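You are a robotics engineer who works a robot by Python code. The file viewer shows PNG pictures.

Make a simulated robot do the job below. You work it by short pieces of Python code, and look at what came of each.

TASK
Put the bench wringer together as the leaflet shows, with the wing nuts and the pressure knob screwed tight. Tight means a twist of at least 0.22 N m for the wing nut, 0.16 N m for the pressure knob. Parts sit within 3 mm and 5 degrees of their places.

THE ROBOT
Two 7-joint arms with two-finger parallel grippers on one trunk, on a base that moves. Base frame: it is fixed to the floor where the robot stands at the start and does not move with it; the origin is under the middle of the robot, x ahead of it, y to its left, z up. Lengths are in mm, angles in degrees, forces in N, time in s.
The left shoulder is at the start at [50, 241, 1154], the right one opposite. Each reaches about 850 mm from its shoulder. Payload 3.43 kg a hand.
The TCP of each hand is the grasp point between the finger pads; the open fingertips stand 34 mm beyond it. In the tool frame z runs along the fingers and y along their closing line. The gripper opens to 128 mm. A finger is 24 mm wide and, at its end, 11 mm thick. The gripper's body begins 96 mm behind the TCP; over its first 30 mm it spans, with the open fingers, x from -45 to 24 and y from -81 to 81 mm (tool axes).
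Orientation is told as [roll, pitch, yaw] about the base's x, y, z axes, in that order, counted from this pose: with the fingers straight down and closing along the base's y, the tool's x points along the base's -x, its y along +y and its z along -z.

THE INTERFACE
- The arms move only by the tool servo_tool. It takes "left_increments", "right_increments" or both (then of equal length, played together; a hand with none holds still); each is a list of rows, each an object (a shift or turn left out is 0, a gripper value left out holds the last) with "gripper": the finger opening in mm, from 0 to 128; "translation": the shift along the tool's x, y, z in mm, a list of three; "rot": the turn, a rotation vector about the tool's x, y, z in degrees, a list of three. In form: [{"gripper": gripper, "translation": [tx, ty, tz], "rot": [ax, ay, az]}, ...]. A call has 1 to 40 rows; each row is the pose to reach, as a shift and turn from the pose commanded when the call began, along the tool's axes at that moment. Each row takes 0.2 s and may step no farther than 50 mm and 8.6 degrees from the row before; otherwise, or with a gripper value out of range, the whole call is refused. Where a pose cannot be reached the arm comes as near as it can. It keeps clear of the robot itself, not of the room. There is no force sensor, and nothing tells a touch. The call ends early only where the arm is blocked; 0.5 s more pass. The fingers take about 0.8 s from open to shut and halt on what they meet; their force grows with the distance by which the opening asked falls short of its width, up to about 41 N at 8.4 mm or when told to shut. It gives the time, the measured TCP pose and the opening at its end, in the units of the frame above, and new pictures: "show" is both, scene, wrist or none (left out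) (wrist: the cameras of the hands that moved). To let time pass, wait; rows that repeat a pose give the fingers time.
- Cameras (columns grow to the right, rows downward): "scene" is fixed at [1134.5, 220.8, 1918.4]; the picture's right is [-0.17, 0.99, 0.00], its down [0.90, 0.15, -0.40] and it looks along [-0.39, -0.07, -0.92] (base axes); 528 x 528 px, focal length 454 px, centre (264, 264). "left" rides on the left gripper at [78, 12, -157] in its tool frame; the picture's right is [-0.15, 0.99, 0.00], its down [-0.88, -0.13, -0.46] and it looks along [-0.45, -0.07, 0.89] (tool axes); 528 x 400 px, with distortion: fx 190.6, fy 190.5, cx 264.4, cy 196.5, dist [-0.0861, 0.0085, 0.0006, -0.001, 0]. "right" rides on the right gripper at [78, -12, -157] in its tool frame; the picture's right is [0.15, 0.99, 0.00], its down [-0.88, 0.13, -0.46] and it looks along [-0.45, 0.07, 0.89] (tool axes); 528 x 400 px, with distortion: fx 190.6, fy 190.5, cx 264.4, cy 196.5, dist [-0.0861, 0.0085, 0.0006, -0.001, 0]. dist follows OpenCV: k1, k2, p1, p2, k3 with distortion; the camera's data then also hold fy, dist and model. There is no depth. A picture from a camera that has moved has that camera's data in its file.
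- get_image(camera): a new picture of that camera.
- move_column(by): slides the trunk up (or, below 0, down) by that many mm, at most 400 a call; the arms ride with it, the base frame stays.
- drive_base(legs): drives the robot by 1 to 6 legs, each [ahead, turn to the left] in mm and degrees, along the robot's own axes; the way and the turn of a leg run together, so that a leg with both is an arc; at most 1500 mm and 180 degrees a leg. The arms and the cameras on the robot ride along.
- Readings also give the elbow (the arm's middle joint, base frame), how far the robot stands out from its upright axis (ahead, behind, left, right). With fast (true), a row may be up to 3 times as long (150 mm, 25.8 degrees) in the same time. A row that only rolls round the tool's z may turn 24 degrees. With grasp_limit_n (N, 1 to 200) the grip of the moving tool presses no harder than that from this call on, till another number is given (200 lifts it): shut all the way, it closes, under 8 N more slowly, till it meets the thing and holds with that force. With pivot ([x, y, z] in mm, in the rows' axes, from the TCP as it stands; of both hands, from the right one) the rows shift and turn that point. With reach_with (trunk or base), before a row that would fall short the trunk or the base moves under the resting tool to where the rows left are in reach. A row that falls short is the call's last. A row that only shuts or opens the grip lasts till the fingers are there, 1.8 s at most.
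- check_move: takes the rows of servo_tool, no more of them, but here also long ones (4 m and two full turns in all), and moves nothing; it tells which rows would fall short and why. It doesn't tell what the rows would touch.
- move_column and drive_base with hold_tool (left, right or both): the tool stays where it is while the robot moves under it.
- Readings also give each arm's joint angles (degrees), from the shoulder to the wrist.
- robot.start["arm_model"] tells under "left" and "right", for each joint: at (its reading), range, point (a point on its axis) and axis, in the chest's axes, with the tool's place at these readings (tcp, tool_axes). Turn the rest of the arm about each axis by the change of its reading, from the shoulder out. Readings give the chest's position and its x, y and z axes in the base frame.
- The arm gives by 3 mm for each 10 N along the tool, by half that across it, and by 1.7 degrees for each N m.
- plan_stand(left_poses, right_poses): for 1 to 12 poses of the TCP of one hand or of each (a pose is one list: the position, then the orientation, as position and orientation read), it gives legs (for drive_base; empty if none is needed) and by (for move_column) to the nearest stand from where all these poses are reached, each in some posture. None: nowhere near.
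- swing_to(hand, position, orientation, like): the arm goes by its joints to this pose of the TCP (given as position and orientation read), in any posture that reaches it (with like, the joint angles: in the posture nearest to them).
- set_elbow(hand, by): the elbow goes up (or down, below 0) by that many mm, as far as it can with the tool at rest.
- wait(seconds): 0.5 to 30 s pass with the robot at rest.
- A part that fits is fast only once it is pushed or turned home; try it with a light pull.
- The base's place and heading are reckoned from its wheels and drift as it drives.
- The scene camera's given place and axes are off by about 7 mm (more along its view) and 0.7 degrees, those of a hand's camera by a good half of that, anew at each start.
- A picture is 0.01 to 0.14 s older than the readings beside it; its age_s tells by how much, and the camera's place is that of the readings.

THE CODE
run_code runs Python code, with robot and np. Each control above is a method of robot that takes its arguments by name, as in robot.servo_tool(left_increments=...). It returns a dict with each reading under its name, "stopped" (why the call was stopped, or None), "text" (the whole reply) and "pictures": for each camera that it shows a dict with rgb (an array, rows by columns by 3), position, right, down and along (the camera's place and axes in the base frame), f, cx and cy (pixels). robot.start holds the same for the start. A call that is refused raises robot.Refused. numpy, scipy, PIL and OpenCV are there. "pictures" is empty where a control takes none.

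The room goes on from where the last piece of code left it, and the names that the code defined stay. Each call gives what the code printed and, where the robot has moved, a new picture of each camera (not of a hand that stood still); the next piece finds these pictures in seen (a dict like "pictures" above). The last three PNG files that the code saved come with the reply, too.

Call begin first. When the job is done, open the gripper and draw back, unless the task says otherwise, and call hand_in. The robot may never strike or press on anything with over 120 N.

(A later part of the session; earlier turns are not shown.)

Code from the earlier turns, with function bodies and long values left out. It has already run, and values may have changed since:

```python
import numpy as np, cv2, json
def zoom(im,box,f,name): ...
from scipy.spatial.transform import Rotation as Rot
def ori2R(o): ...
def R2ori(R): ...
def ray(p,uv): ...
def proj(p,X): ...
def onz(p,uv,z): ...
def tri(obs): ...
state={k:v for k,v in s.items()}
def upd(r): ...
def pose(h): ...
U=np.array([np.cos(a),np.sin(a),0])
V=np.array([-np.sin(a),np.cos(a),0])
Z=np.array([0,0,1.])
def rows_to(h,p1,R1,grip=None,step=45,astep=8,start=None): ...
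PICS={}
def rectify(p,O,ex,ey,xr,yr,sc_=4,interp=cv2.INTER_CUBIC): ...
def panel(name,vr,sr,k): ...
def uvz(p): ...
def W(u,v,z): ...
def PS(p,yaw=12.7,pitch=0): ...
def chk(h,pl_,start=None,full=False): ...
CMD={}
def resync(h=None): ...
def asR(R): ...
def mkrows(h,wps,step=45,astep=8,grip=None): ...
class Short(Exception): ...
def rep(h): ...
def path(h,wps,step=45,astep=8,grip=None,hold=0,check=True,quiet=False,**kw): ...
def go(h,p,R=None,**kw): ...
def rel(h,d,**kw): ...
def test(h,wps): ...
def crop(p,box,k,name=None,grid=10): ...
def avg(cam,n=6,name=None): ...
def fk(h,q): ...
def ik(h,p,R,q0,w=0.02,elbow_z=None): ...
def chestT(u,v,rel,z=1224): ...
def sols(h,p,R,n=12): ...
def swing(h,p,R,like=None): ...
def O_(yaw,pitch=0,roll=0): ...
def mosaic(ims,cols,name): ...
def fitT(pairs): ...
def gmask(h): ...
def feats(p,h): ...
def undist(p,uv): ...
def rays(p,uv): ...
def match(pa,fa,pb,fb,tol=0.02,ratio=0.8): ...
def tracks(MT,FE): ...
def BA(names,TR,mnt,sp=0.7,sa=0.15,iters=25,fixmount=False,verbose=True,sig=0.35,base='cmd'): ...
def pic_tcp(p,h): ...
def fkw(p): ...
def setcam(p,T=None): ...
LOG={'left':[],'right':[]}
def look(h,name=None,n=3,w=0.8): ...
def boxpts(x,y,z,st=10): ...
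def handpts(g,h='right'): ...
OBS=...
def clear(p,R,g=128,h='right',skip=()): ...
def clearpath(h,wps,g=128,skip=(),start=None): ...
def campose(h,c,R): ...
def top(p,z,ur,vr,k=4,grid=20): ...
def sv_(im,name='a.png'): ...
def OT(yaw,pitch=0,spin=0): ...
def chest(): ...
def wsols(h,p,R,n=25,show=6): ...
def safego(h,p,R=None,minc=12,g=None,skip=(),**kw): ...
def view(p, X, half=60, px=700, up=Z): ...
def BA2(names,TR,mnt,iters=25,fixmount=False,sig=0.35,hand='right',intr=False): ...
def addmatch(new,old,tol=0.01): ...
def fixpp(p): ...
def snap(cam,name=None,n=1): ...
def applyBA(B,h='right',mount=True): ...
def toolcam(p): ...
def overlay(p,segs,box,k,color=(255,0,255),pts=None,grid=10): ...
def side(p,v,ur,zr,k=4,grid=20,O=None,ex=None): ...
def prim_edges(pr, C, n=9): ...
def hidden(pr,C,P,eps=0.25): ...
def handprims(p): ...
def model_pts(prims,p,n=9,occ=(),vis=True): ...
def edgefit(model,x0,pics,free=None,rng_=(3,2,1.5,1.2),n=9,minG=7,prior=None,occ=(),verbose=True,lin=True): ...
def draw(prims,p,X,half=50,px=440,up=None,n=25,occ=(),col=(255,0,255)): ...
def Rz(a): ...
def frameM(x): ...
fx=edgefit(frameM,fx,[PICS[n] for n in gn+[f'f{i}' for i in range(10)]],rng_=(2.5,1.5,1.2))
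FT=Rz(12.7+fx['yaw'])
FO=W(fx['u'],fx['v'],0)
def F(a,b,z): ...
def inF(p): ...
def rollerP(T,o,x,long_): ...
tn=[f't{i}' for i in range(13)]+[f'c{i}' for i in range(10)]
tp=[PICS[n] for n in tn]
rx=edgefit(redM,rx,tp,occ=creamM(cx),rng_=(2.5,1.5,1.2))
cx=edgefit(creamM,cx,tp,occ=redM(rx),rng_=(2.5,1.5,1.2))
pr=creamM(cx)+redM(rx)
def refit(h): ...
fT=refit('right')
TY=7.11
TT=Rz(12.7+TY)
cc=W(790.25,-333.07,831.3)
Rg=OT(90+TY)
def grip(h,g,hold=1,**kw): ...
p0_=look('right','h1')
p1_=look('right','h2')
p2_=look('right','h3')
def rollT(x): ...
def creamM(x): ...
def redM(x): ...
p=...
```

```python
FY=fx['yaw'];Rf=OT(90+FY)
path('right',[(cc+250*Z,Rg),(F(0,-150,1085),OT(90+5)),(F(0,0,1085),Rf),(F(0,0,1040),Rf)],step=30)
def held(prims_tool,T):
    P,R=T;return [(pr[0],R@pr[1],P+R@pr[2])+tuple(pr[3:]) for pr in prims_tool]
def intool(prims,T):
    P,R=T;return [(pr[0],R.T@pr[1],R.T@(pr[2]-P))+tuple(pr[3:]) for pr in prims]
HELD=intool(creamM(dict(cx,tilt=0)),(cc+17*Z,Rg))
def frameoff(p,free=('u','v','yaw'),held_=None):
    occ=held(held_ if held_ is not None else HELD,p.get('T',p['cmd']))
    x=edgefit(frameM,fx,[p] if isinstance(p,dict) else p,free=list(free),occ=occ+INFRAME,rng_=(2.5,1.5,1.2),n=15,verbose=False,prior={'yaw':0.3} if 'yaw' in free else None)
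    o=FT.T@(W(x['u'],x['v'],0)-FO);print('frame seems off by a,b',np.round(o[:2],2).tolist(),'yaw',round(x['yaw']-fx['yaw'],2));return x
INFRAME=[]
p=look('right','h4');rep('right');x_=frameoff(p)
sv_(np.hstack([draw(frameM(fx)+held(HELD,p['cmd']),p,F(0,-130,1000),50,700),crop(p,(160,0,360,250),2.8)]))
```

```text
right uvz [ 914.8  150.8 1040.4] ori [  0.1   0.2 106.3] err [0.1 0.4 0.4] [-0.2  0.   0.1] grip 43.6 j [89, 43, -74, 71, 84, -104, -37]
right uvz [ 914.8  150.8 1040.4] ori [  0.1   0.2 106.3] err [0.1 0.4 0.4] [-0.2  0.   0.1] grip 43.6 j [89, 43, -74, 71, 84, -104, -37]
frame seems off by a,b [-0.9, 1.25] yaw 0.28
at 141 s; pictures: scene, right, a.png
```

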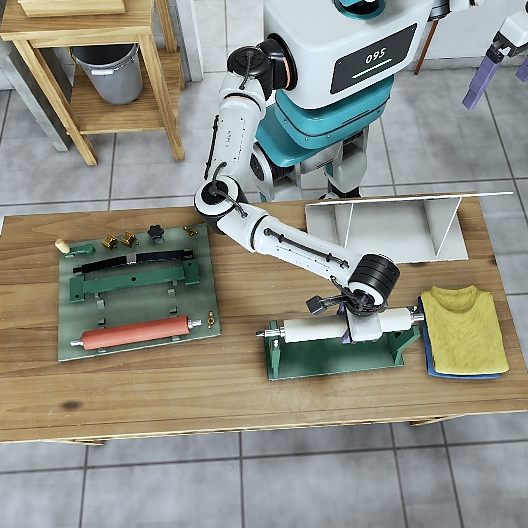

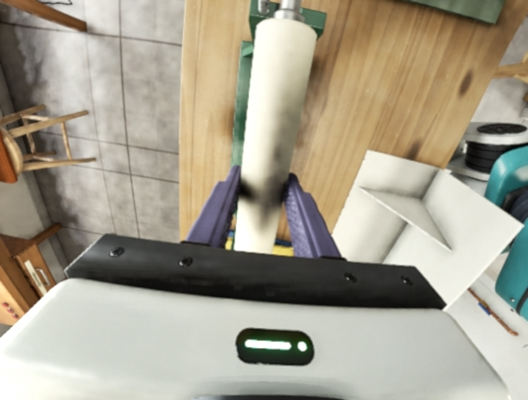

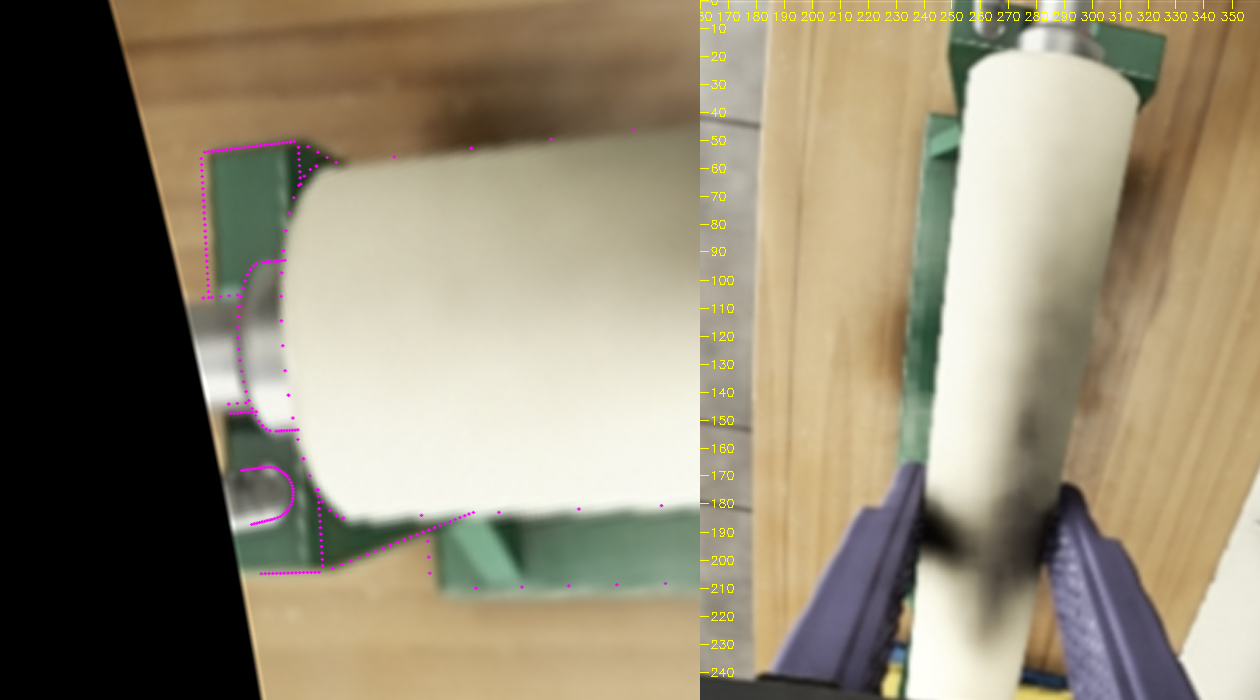

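```python
def repF(h='right'):
    p1,R1=pose(h);p,R=CMD[h]
    print('abz',inF(p),'lag',FT.T@(p1-p),'rot',FT.T@Rot.from_matrix(R1@R.T).as_rotvec(degrees=True),'grip',state[h+'_gripper_width'])
    return FT.T@(p1-p)
def creep(p,R=None,n=1,step=2,lim=2.5,h='right',w=0.5):
    p0=CMD[h][0].copy()
    for i in range(1,n+1):
        go(h,p0+(np.array(p)-p0)*i/n,R,step=step,quiet=True);upd(robot.wait(seconds=w));l=repF(h)
        if np.abs(l).max()>lim:print('LAG, halted');return False
    return True
go('right',F(0,0.3,1028),step=4,quiet=True)
creep(F(0,0.3,1004),n=6)
p=look('right','h5');x_=frameoff(p)
sv_(np.hstack([draw(frameM(fx)+held(HELD,p['cmd']),p,F(0,-130,1000),50,700),crop(avg('scene',4),(260,290,440,390),5.6)[:700].repeat(1,0) if False else crop(p,(160,0,360,250),2.8)]))
crop(snap('scene',n=4),(250,290,440,390),7,'b.png')
```

```text
abz [  -0.     0.3 1024. ] lag [ 1.  -0.5 -1.2] rot [-0.2  0.1  0.1] grip 43.6
abz [  -0.     0.3 1020. ] lag [-0.3 -0.3 -1.4] rot [-0.2  0.1  0.1] grip 43.6
abz [  -0.     0.3 1016. ] lag [ 0.4  0.2 -0.6] rot [-0.2  0.1  0.1] grip 43.6
abz [  -0.     0.3 1012. ] lag [-0.1 -0.8 -0.8] rot [-0.1  0.1 -0. ] grip 43.6
abz [  -0.     0.3 1008. ] lag [ 1.1 -0.6 -0.8] rot [-0.1  0.1 -0. ] grip 43.6
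abz [  -0.     0.3 1004. ] lag [ 0.1 -0.8 -0.6] rot [-0.2  0.2 -0.2] grip 43.6
frame seems off by a,b [1.06, 0.85] yaw -0.03
at 151 s; pictures: scene, right, a.png, b.png
```

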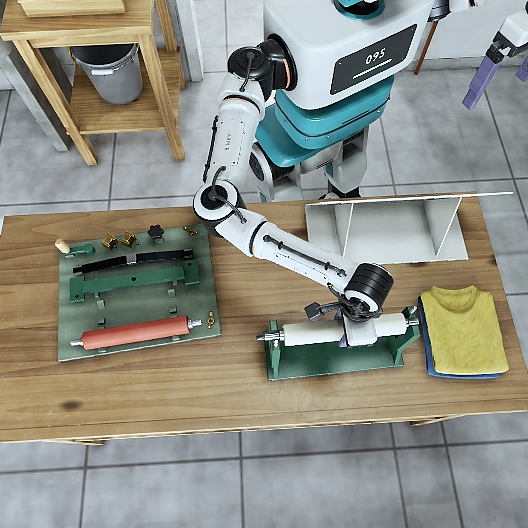

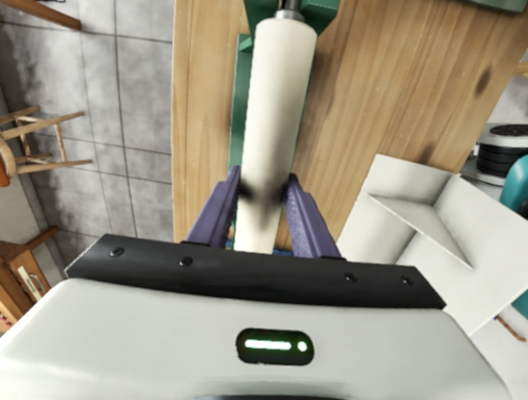

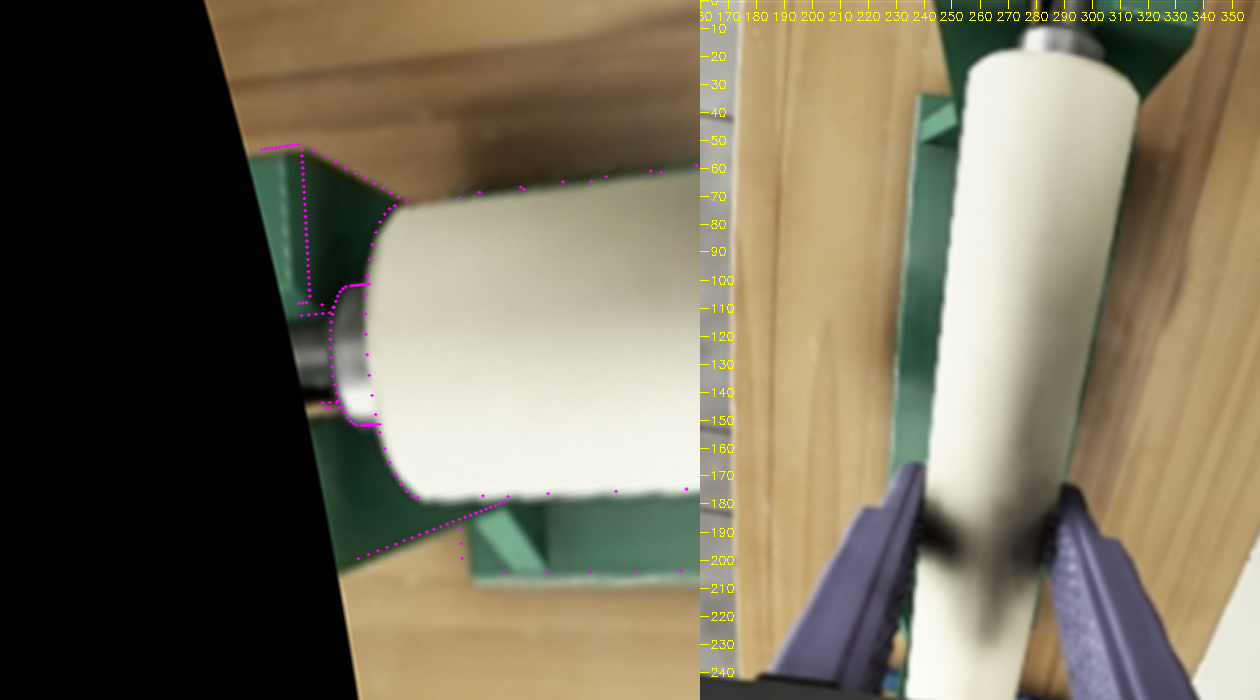

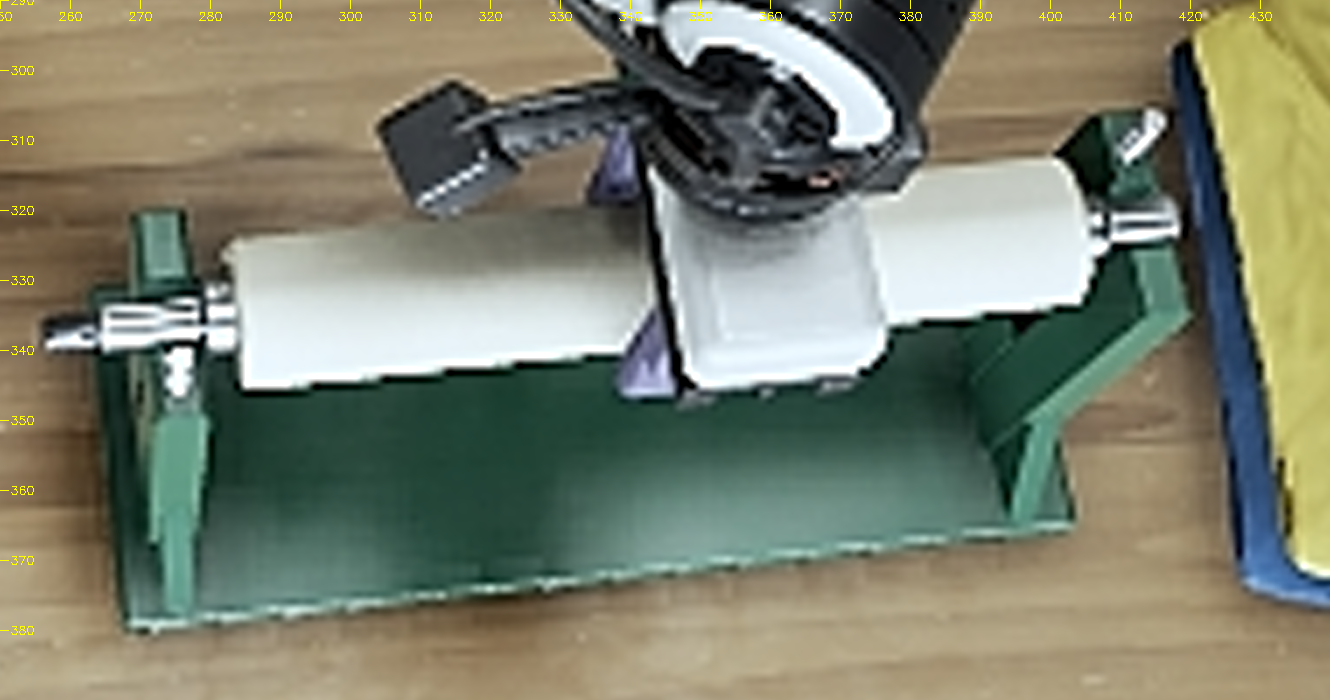

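```python
creep(F(0.2,0.3,912),n=4,step=5)
creep(F(0.2,0.3,900),n=6,step=1)
p=look('right','h6');x_=frameoff(p)
crop(snap('scene',n=4),(250,290,440,390),7,'b.png')
```

```text
abz [  0.    0.3 981. ] lag [ 0.3 -0.7 -1.8] rot [-0.2  0.1  0.1] grip 43.6
abz [  0.1   0.3 958. ] lag [ 0.2  1.2 -2.1] rot [-0.2  0.1  0.1] grip 43.6
abz [  0.2   0.3 935. ] lag [ 0.8 -0.8 -0.6] rot [-0.2  0.1  0.1] grip 43.6
abz [  0.2   0.3 912. ] lag [ 0.5  0.3 -0.7] rot [-0.2  0.1  0.1] grip 43.6
abz [  0.2   0.3 910. ] lag [ 0.2  0.6 -0.2] rot [-0.2  0.1  0.1] grip 43.6
abz [  0.2   0.3 908. ] lag [ 0.5 -0.5 -1. ] rot [-0.2  0.1  0.1] grip 43.6
abz [  0.2   0.3 906. ] lag [-1.   0.4  0.2] rot [-0.2  0.1 -0. ] grip 43.6
abz [  0.2   0.3 904. ] lag [ 0.2  0.6 -0.6] rot [-0.1  0.1 -0. ] grip 43.6
abz [  0.2   0.3 902. ] lag [ 0.4 -0.3  0. ] rot [-0.1 -0.   0.2] grip 43.6
abz [  0.2   0.3 900. ] lag [ 0.1 -0.3  1.9] rot [-0.1  0.1  0.1] grip 43.6
frame seems off by a,b [0.48, 1.89] yaw 0.22
at 166 s; pictures: scene, right, b.png
```

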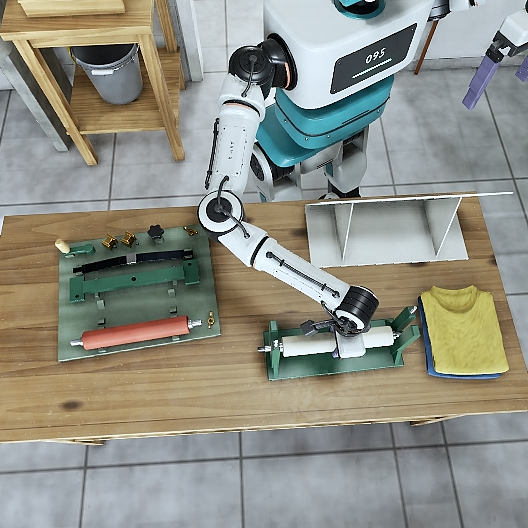

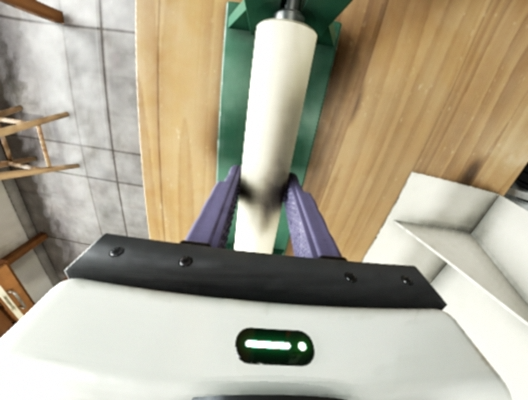

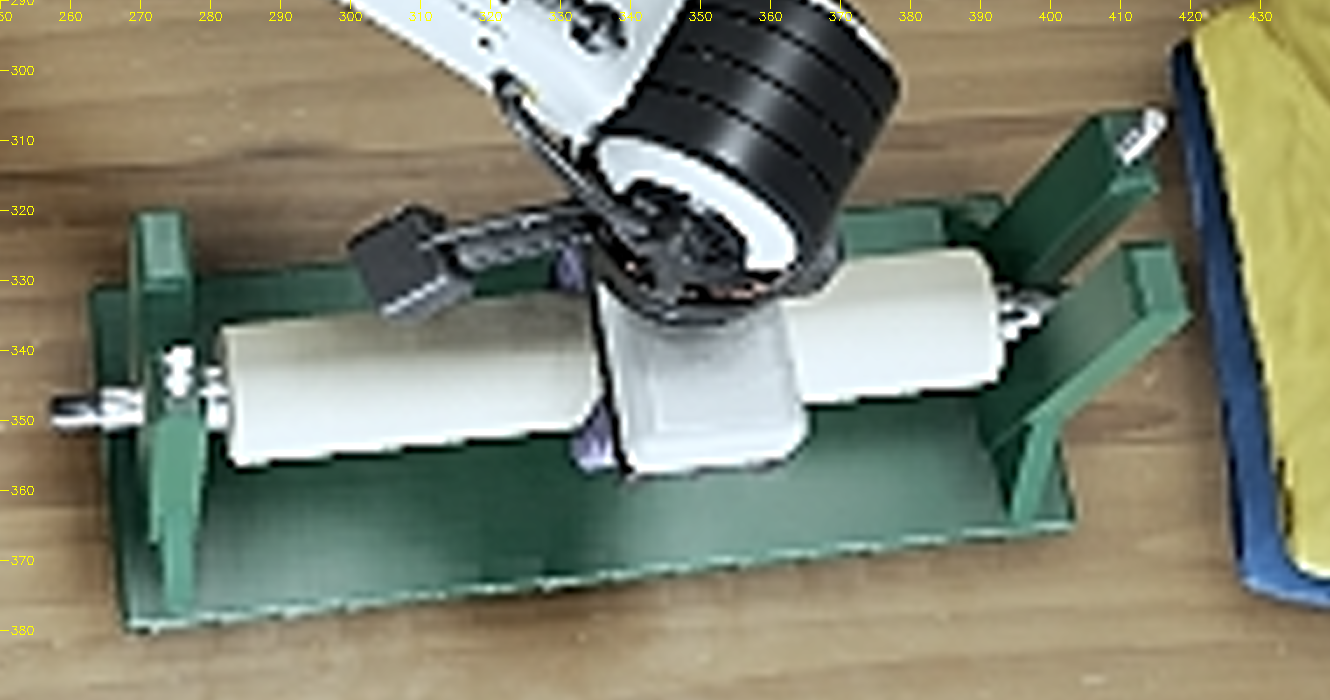

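```python
go('right',F(0.2,0.3,901.5),quiet=True)
grip('right',50);grip('right',128)
path('right',[(F(0,0,1070),Rf),(F(0,-200,1080),Rf)],step=40)
OBS['frameR']=((890,958),(-35,17),(800,1026))
cv=[(F(0,-265,950),OT(90+FY,-50)),(F(0,-290,925),OT(90+FY,-62))]
wp=[campose('right',c,R) for c,R in cv]
print([inF(p) for p,R in wp])
print(clearpath('right',wp));print(test('right',wp))
```

```text
right uvz [914.9 149.6 901.6] ori [  0.1   0.1 106.3] err [-0.  -1.   0.1] [-0.1  0.1  0.1] grip 50.2 j [76, 43, -79, 71, 80, -88, -38]
right uvz [914.9 151.4 902. ] ori [  0.1   0.1 106.3] err [-0.   0.7  0.5] [-0.1  0.1  0.1] grip 128.1 j [76, 43, -79, 71, 80, -88, -38]
right uvz [ 926.7  -50.6 1079.4] ori [  0.   -0.2 106.3] err [-0.3 -1.3 -0.6] [0.2 0.1 0.1] grip 128.1 j [90, 67, -70, 75, 85, -109, -58]
[array([ -10.4, -101.1,  909.8]), array([ -10.4, -121.3,  919.7])]
[(0, 'frameR'), (0, 'frameR')]
every row is in reach
at 173 s; pictures: scene, right
```

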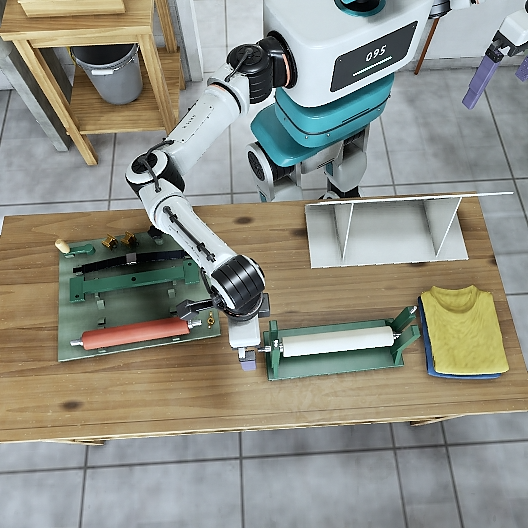

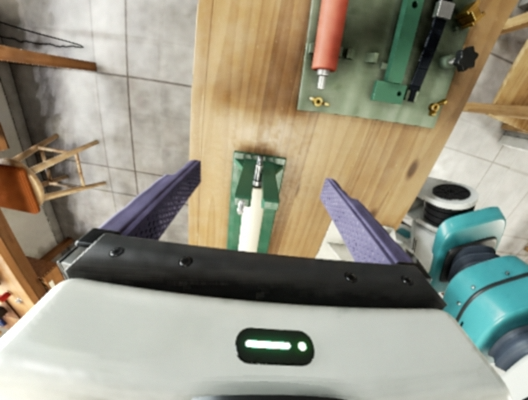

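```python
OBS['frameR']=((890,958),(-5,17),(800,1026));OBS['shaft']=((915,937),(-35,0),(875,897))
OBS['tray']=((540,895),(-565,-160),(800,860));OBS['nut2']=((800,860),(-165,-130),(800,845))
wp=[(F(0,-230,1020),OT(90+FY,-45))]+[campose('right',c,R) for c,R in [(F(-5,-330,935),OT(90+FY,-68)),(F(-5,-275,915),OT(90+FY,-75))]]
print([inF(p) for p,R in wp])
print(clearpath('right',wp));print(test('right',wp))
```

```text
[array([  -0., -230., 1020.]), array([ -15.4, -161.7,  947.4]), array([ -15.4, -109.5,  947.8])]
[(44, 'frameR'), (14, 'frameR'), (14, 'frameR')]
every row is in reach
at 173 s; pictures: scene
```

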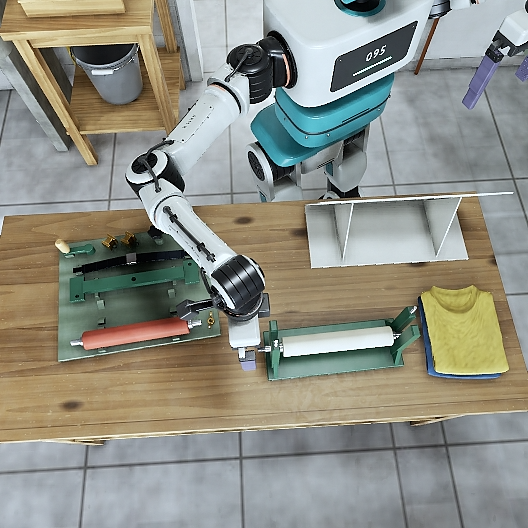

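```python
wp=[(F(0,-230,1020),OT(90+FY,-45))]+[campose('right',c,R) for c,R in [(F(7,-330,935),OT(90+FY,-68)),(F(7,-272,912),OT(90+FY,-75))]]
for i,(p,R) in enumerate(wp):
    safego('right',p,R,step=30);look('right',f'd{i}',5)
print(uvz(state['right_elbow']))
mosaic([draw([],PICS[f'd{i}'],F(0,-178,885.7),22,560,up=Z) for i in range(3)],3,'a.png')
```

```text
right uvz [ 928.2  -78.7 1019.3] ori [  0.  -44.9 106.4] err [-0.6  0.5 -0.7] [-0.1 -0.   0.2] grip 128.1 j [67, 79, -64, 57, 130, -89, -89]
right uvz [923.7 -12.4 947.7] ori [  0.5 -68.  105.4] err [ 2.4 -1.1  0.3] [-0.1  0.2 -0.4] grip 128.1 j [47, 70, -62, 48, 158, -83, -107]
right uvz [917.   43.4 943.2] ori [ -0.7 -75.  107.1] err [-0.9 -0.5 -1.6] [ 0.1 -0.2  0.2] grip 128.1 j [38, 65, -49, 53, 156, -79, -106]
[ 650.2 -218.5 1099.1]
at 179 s; pictures: scene, right, a.png
```

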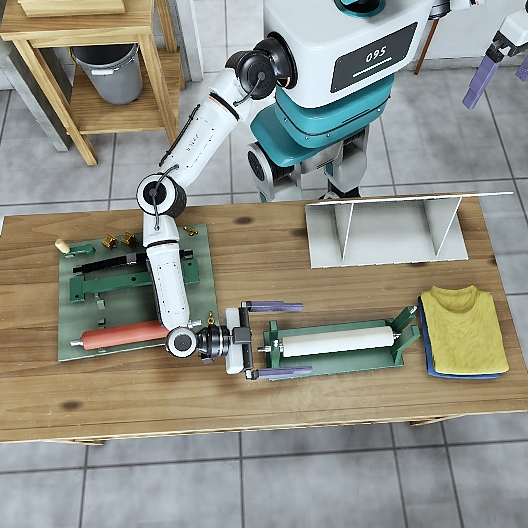

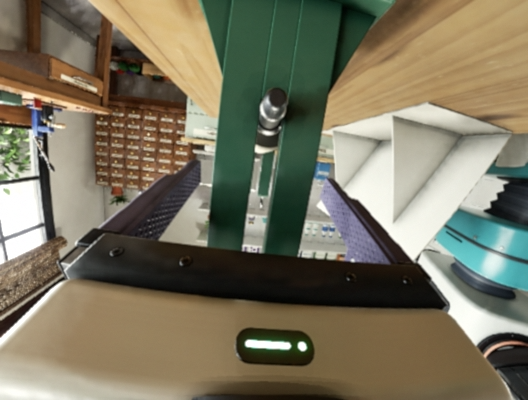

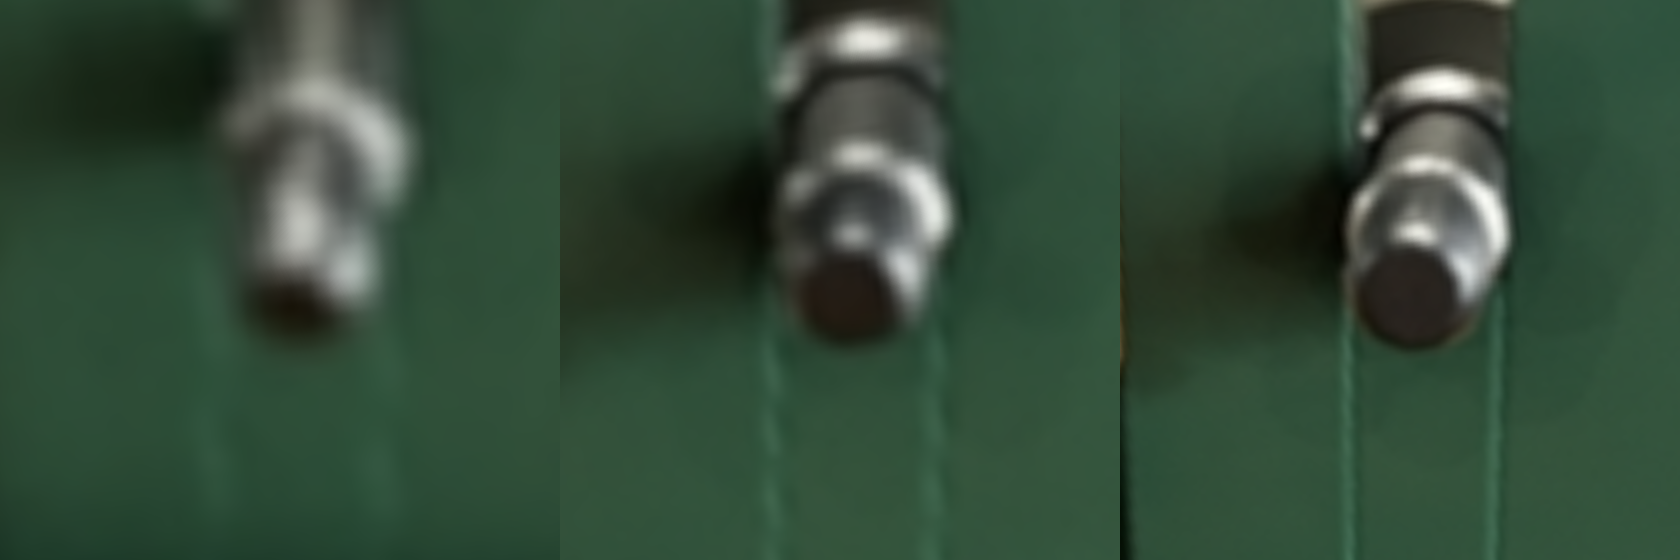

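```python
rc_=cc+70*TT[:,0]
wp=[wp[1],wp[0],(F(-20,-330,1020),OT(95,-10)),(rc_+70*Z,Rg)]
print(clearpath('right',wp))
path('right',wp[:3],step=35);go('right',*wp[3],grip=60)
p=look('right','h7')
rx=dict(cx,u=rc_@U,v=rc_@V,tilt=0)
x_=edgefit(redM,rx,[p],free=['u','v','yaw'],rng_=(2,1.5),n=15);print(rx['u'],rx['v'])
x_=edgefit(redM,rx,[p,PICS['h0'],PICS['h1'],PICS['t5'],PICS['t6'],PICS['t8'],PICS['t9'],PICS['t3']],free=['u','v','yaw','z','r'],rng_=(2,1.5),n=15)
sv_(np.hstack([draw(redM(rx),p,rc_-TT[:,1]*70,90,700),crop(p,(160,0,360,250),2.8)]))
```

```text
[(26, 'frameR'), (26, 'frameR'), (50, 'frameR'), (7, 'tray')]
right uvz [ 915.6 -181.  1020.6] ori [  0.   -9.8 108. ] err [ 0.6 -0.8  0.6] [-0.2 -0.1  0.3] grip 128.1 j [61, 82, -46, 68, 90, -102, -81]
right uvz [ 859.8 -324.2  900.3] ori [ -0.2   0.4 109.7] err [ 0.   0.2 -1. ] [-0.3 -0.3 -0.1] grip 60.0 j [41, 97, -64, 68, 104, -71, -98]
n 110 med 0.16 u=860.05(0.13), v=-323.17(0.10), yaw=7.07(0.06)
859.7117245170956 -324.40577313829397
n 835 med 0.31 u=860.00(0.07), v=-323.98(0.07), yaw=7.08(0.02), z=830.16(0.16), r=21.97(0.08)
at 183 s; pictures: scene, right, a.png
```

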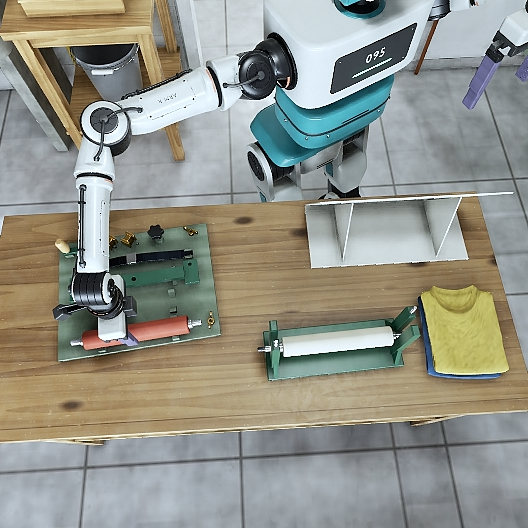

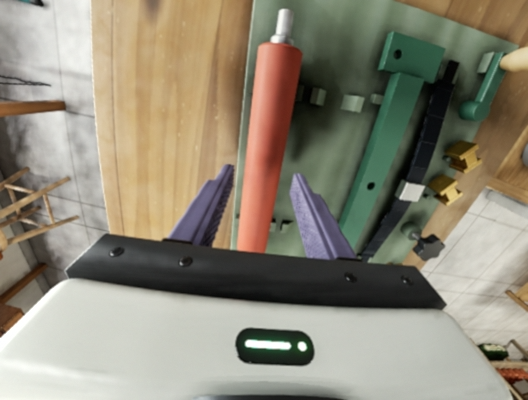

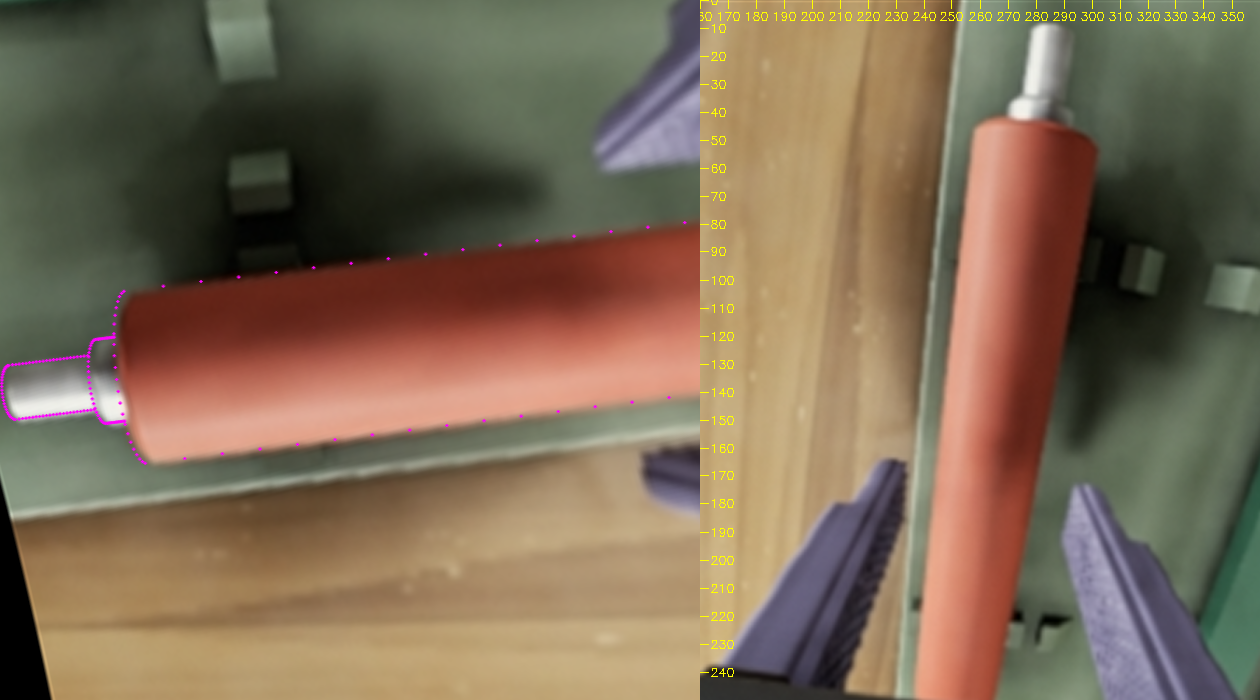

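```python
rc_=W(860.0,-324.0,831.2);rx=dict(rx,u=860.0,v=-324.0)
go('right',rc_+17*Z,Rg,step=12)
grip('right',0)
rel('right',25*Z,step=5,quiet=True)
p=look('right','h8');edgefit(redM,dict(rx,z=rx['z']+25),[p],free=['u','v','yaw'],rng_=(2,1.5),n=15)
HELD=intool(redM(rx),(rc_+17*Z,Rg))
cxF=dict(cx,u=fx['u'],v=fx['v'],yaw=FY,z=885.3,tilt=0);INFRAME=creamM(cxF)
path('right',[(rc_+250*Z,Rg),(F(0,-150,1085),OT(90+5)),(F(0,0,1085),Rf),(F(0.2,0.3,1030),Rf)],step=30)
p=look('right','h9');repF();x_=frameoff(p)
sv_(np.hstack([draw(frameM(fx)+held(HELD,p['cmd']),p,F(0,-130,1000),50,700),crop(p,(160,0,360,250),2.8)]))
```

```text
right uvz [ 860.  -323.5  847.9] ori [ -0.1   0.2 109.7] err [ 0.   0.5 -0.3] [-0.2 -0.2 -0.1] grip 60.0 j [38, 92, -67, 64, 105, -65, -100]
right uvz [ 859.9 -323.3  847.9] ori [ -0.1   0.2 109.8] err [-0.1  0.7 -0.3] [-0.2 -0.2 -0. ] grip 43.2 j [38, 92, -67, 64, 105, -65, -100]
n 61 med 0.24 u=860.45(0.14), v=-324.06(0.11), yaw=6.92(0.09)
right uvz [ 914.1  152.2 1028.6] ori [  0.1   0.1 106.3] err [-0.8  1.5 -1.4] [-0.1  0.1  0.1] grip 43.2 j [87, 43, -75, 72, 84, -102, -37]
abz [   0.2    0.3 1030. ] lag [-0.1  1.2 -1.7] rot [-0.2  0.1  0.1] grip 43.2
frame seems off by a,b [-0.74, -0.16] yaw 0.47
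at 196 s; pictures: scene, right, a.png
```

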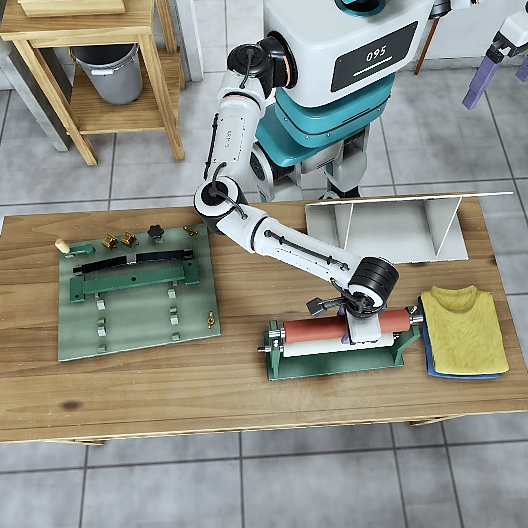

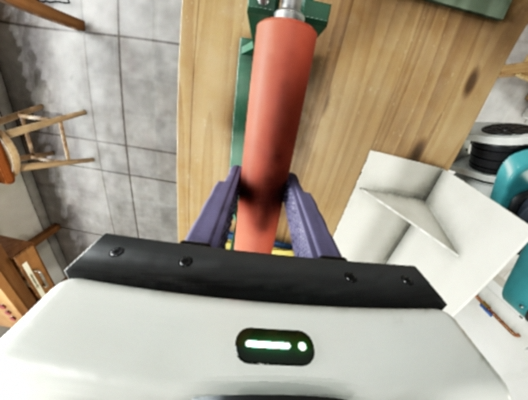

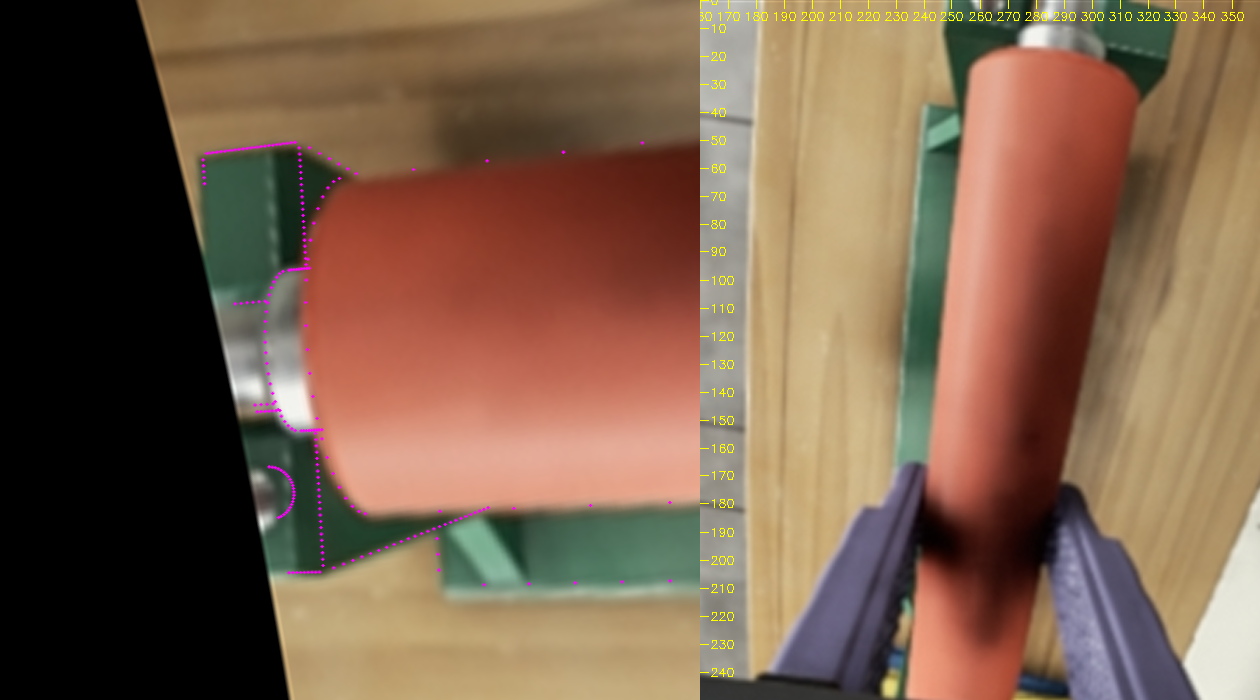

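```python
ok=creep(F(0.2,0.3,1006),n=4,lim=3)
if ok: ok=creep(F(0.2,0.3,952),n=3,step=5,lim=3)
if ok: creep(F(0.2,0.3,944),n=4,step=1)
crop(snap('scene',n=4),(250,290,440,390),7,'b.png')
```

```text
abz [   0.2    0.3 1024. ] lag [ 0.3  0.9 -2.5] rot [-0.2  0.1  0.1] grip 43.2
abz [   0.2    0.3 1018. ] lag [ 0.4  0.3 -1.8] rot [-0.2  0.1  0.1] grip 43.2
abz [   0.2    0.3 1012. ] lag [ 1.3  0.4 -2.1] rot [-0.2  0.1  0.1] grip 43.2
abz [   0.2    0.3 1006. ] lag [ 1.6 -0.5 -1.6] rot [-0.2  0.1  0.1] grip 43.2
abz [  0.2   0.3 988. ] lag [ 1.   0.5 -1.5] rot [-0.2  0.1  0.1] grip 43.2
abz [  0.2   0.3 970. ] lag [ 0.3  0.9 -1.6] rot [-0.2  0.1  0.1] grip 43.2
abz [  0.2   0.3 952. ] lag [-0.3  1.5 -1.5] rot [-0.2  0.1  0.1] grip 43.2
abz [  0.2   0.3 950. ] lag [ 0.8 -1.2 -1.2] rot [-0.2  0.1  0.1] grip 43.2
abz [  0.2   0.3 948. ] lag [ 0.1  0.1 -0.8] rot [-0.2  0.1  0.1] grip 43.2
abz [  0.2   0.3 946. ] lag [ 0.4  0.3 -1.9] rot [-0.2  0.1  0.1] grip 43.2
abz [  0.2   0.3 944. ] lag [0.6 0.1 0.1] rot [-0.1  0.1  0.1] grip 43.2
at 212 s; pictures: scene, right, b.png
```

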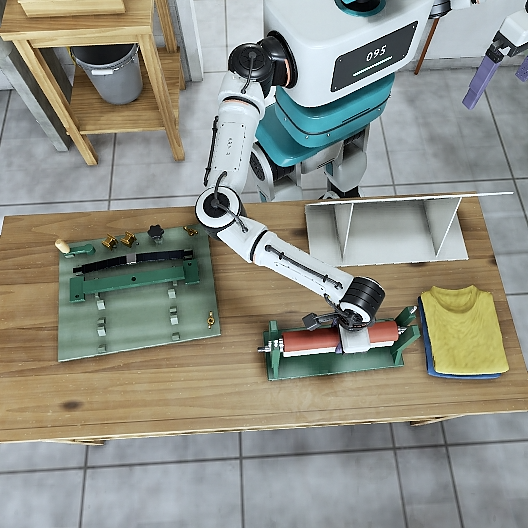

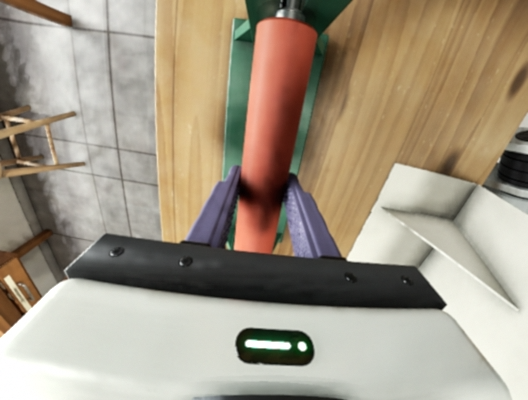

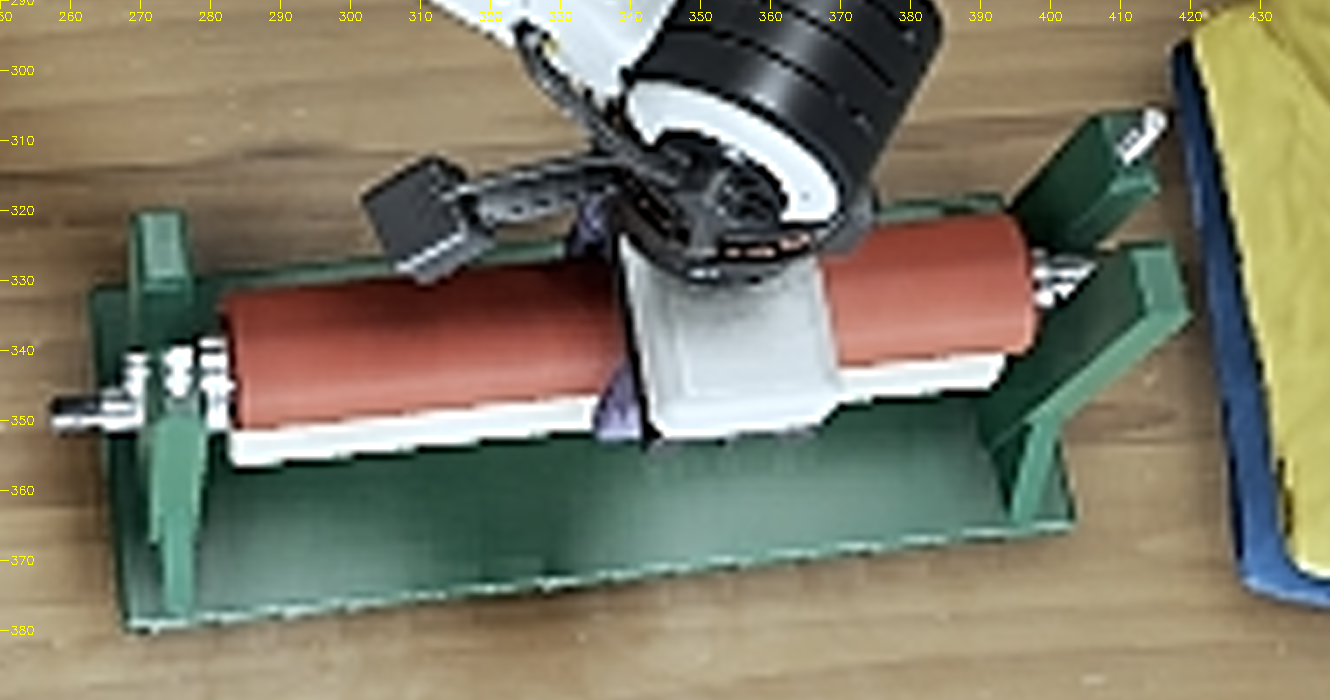

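```python
creep(F(0.2,0.3,942.5),n=1,step=1,lim=4)
go('right',F(0.2,0.3,945),quiet=True)
grip('right',50);grip('right',90)
go('right',F(0,0,1070),Rf,step=30)
p=look('right','h10')
rxF=dict(cxF,z=929.3);INFRAME=creamM(cxF)+redM(rxF)
def blockP(T,o,x):
    # local y along the roller axis, z up from the top face (o = middle of top face)
    h=x['h']
    return [('box',T,o,(-x['w'],x['g'],-h),(x['w'],x['t'],0)),('box',T,o,(-x['w'],-x['t'],-h),(x['w'],-x['g'],0)),('box',T,o,(-x['c'],-x['g']-1,-h),(x['c'],x['g']+1,-x.get('dz',0.01)))]
def blockM(x):return blockP(Rz(12.7+x['yaw']),W(x['u'],x['v'],x['z']),x)
mosaic([top(PICS[n],838,(570,640),(-445,-335),5) for n in('t11','t12','t4','c0','t9','c4')],3,'a.png')
```

```text
abz [  0.2   0.3 942.5] lag [0.1 0.2 1.6] rot [0.  0.  0.1] grip 43.2
right uvz [915.1 151.8 944.2] ori [  0.1   0.  106.3] err [ 0.2  1.2 -0.8] [-0.   0.1  0.1] grip 50.6 j [78, 44, -76, 73, 80, -93, -38]
right uvz [915.1 151.8 944.2] ori [  0.1   0.  106.3] err [ 0.2  1.2 -0.8] [-0.   0.1  0.1] grip 90.6 j [78, 44, -76, 73, 80, -93, -38]
right uvz [ 913.6  151.8 1068.8] ori [  0.1   0.  106.3] err [-1.1  1.4 -1.2] [-0.   0.1  0.1] grip 90.6 j [91, 42, -73, 70, 85, -107, -38]
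at 219 s; pictures: scene, right, a.png
```

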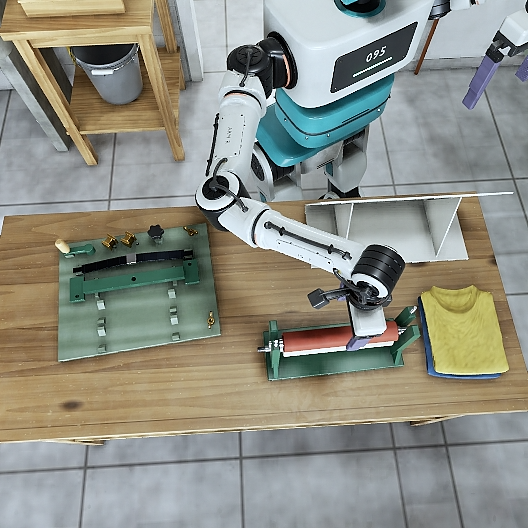

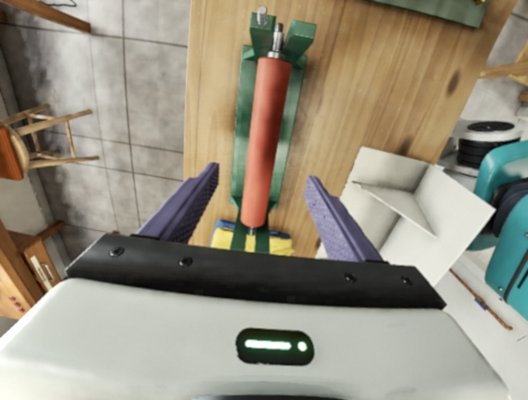

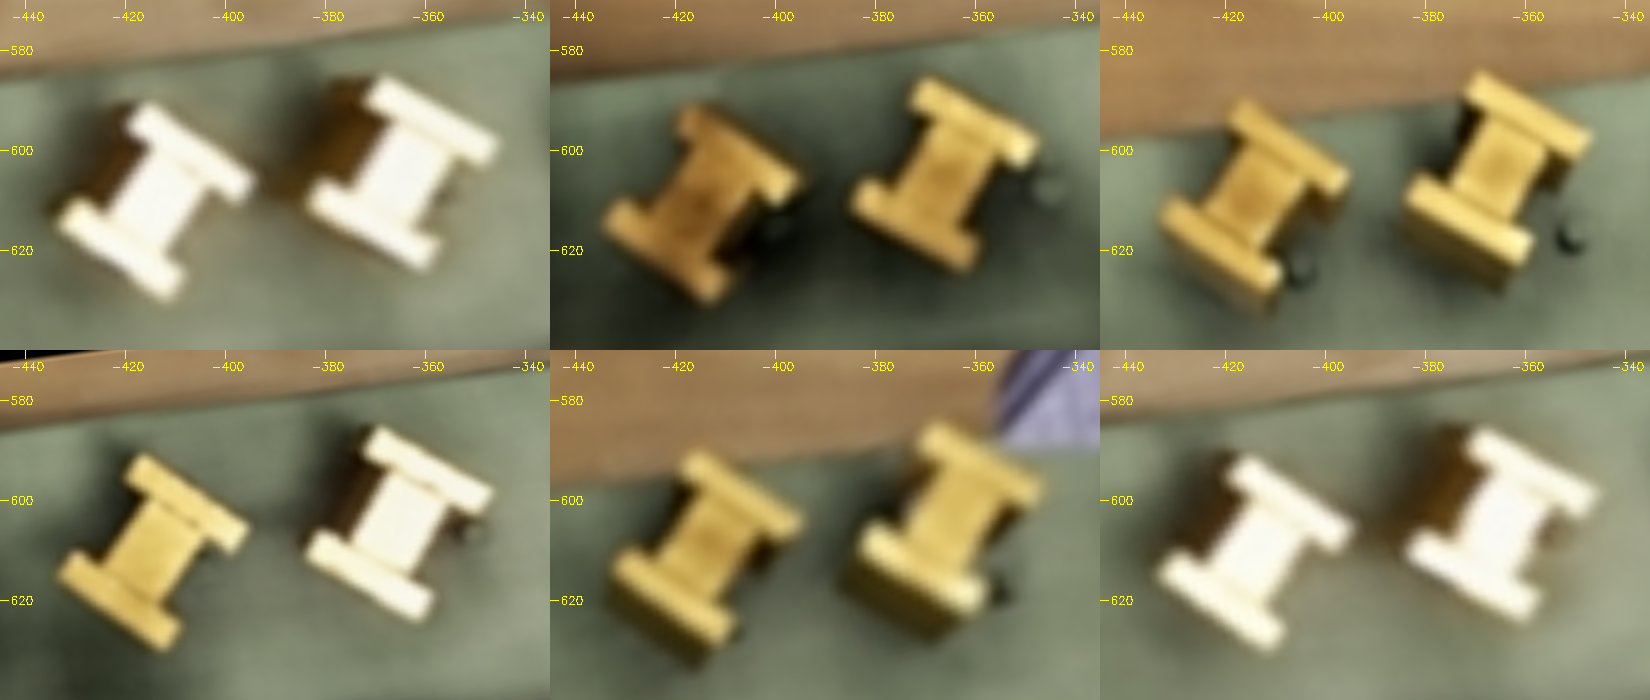

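```python
bA=dict(u=610,v=-414.3,z=838,yaw=55,w=14,g=9.5,t=16,c=6.8,h=31);bB=dict(bA,u=604.3,v=-365,yaw=61)
bp=[PICS[n] for n in tn+['h0','h1','h7']]
def twoB(x):return blockM(x)+blockM(dict(x,u=x['u2'],v=x['v2'],yaw=x['yaw2']))
x_=edgefit(twoB,dict(bA,u2=bB['u'],v2=bB['v'],yaw2=61),bp,rng_=(2,1.5,1.2),n=5)
bA={k:x_[k] for k in bA};bB=dict(bA,u=x_['u2'],v=x_['v2'],yaw=x_['yaw2'])
mosaic([draw(twoB(x_),PICS[n],W(607,-390,825),45,560,n=12) for n in('c5','c6','c2','h1','c0','t4')],3,'a.png')
```

```text
n 3342 med 0.24 u=609.99(0.03), v=-414.18(0.03), z=840.43(0.05), yaw=55.37(0.15), w=12.98(0.03), g=8.80(0.04), t=14.94(0.03), c=7.07(0.04), h=34.04(0.23), u2=604.42(0.04), v2=-365.61(0.03), yaw2=60.67(0.15)
at 219 s; pictures: a.png
```

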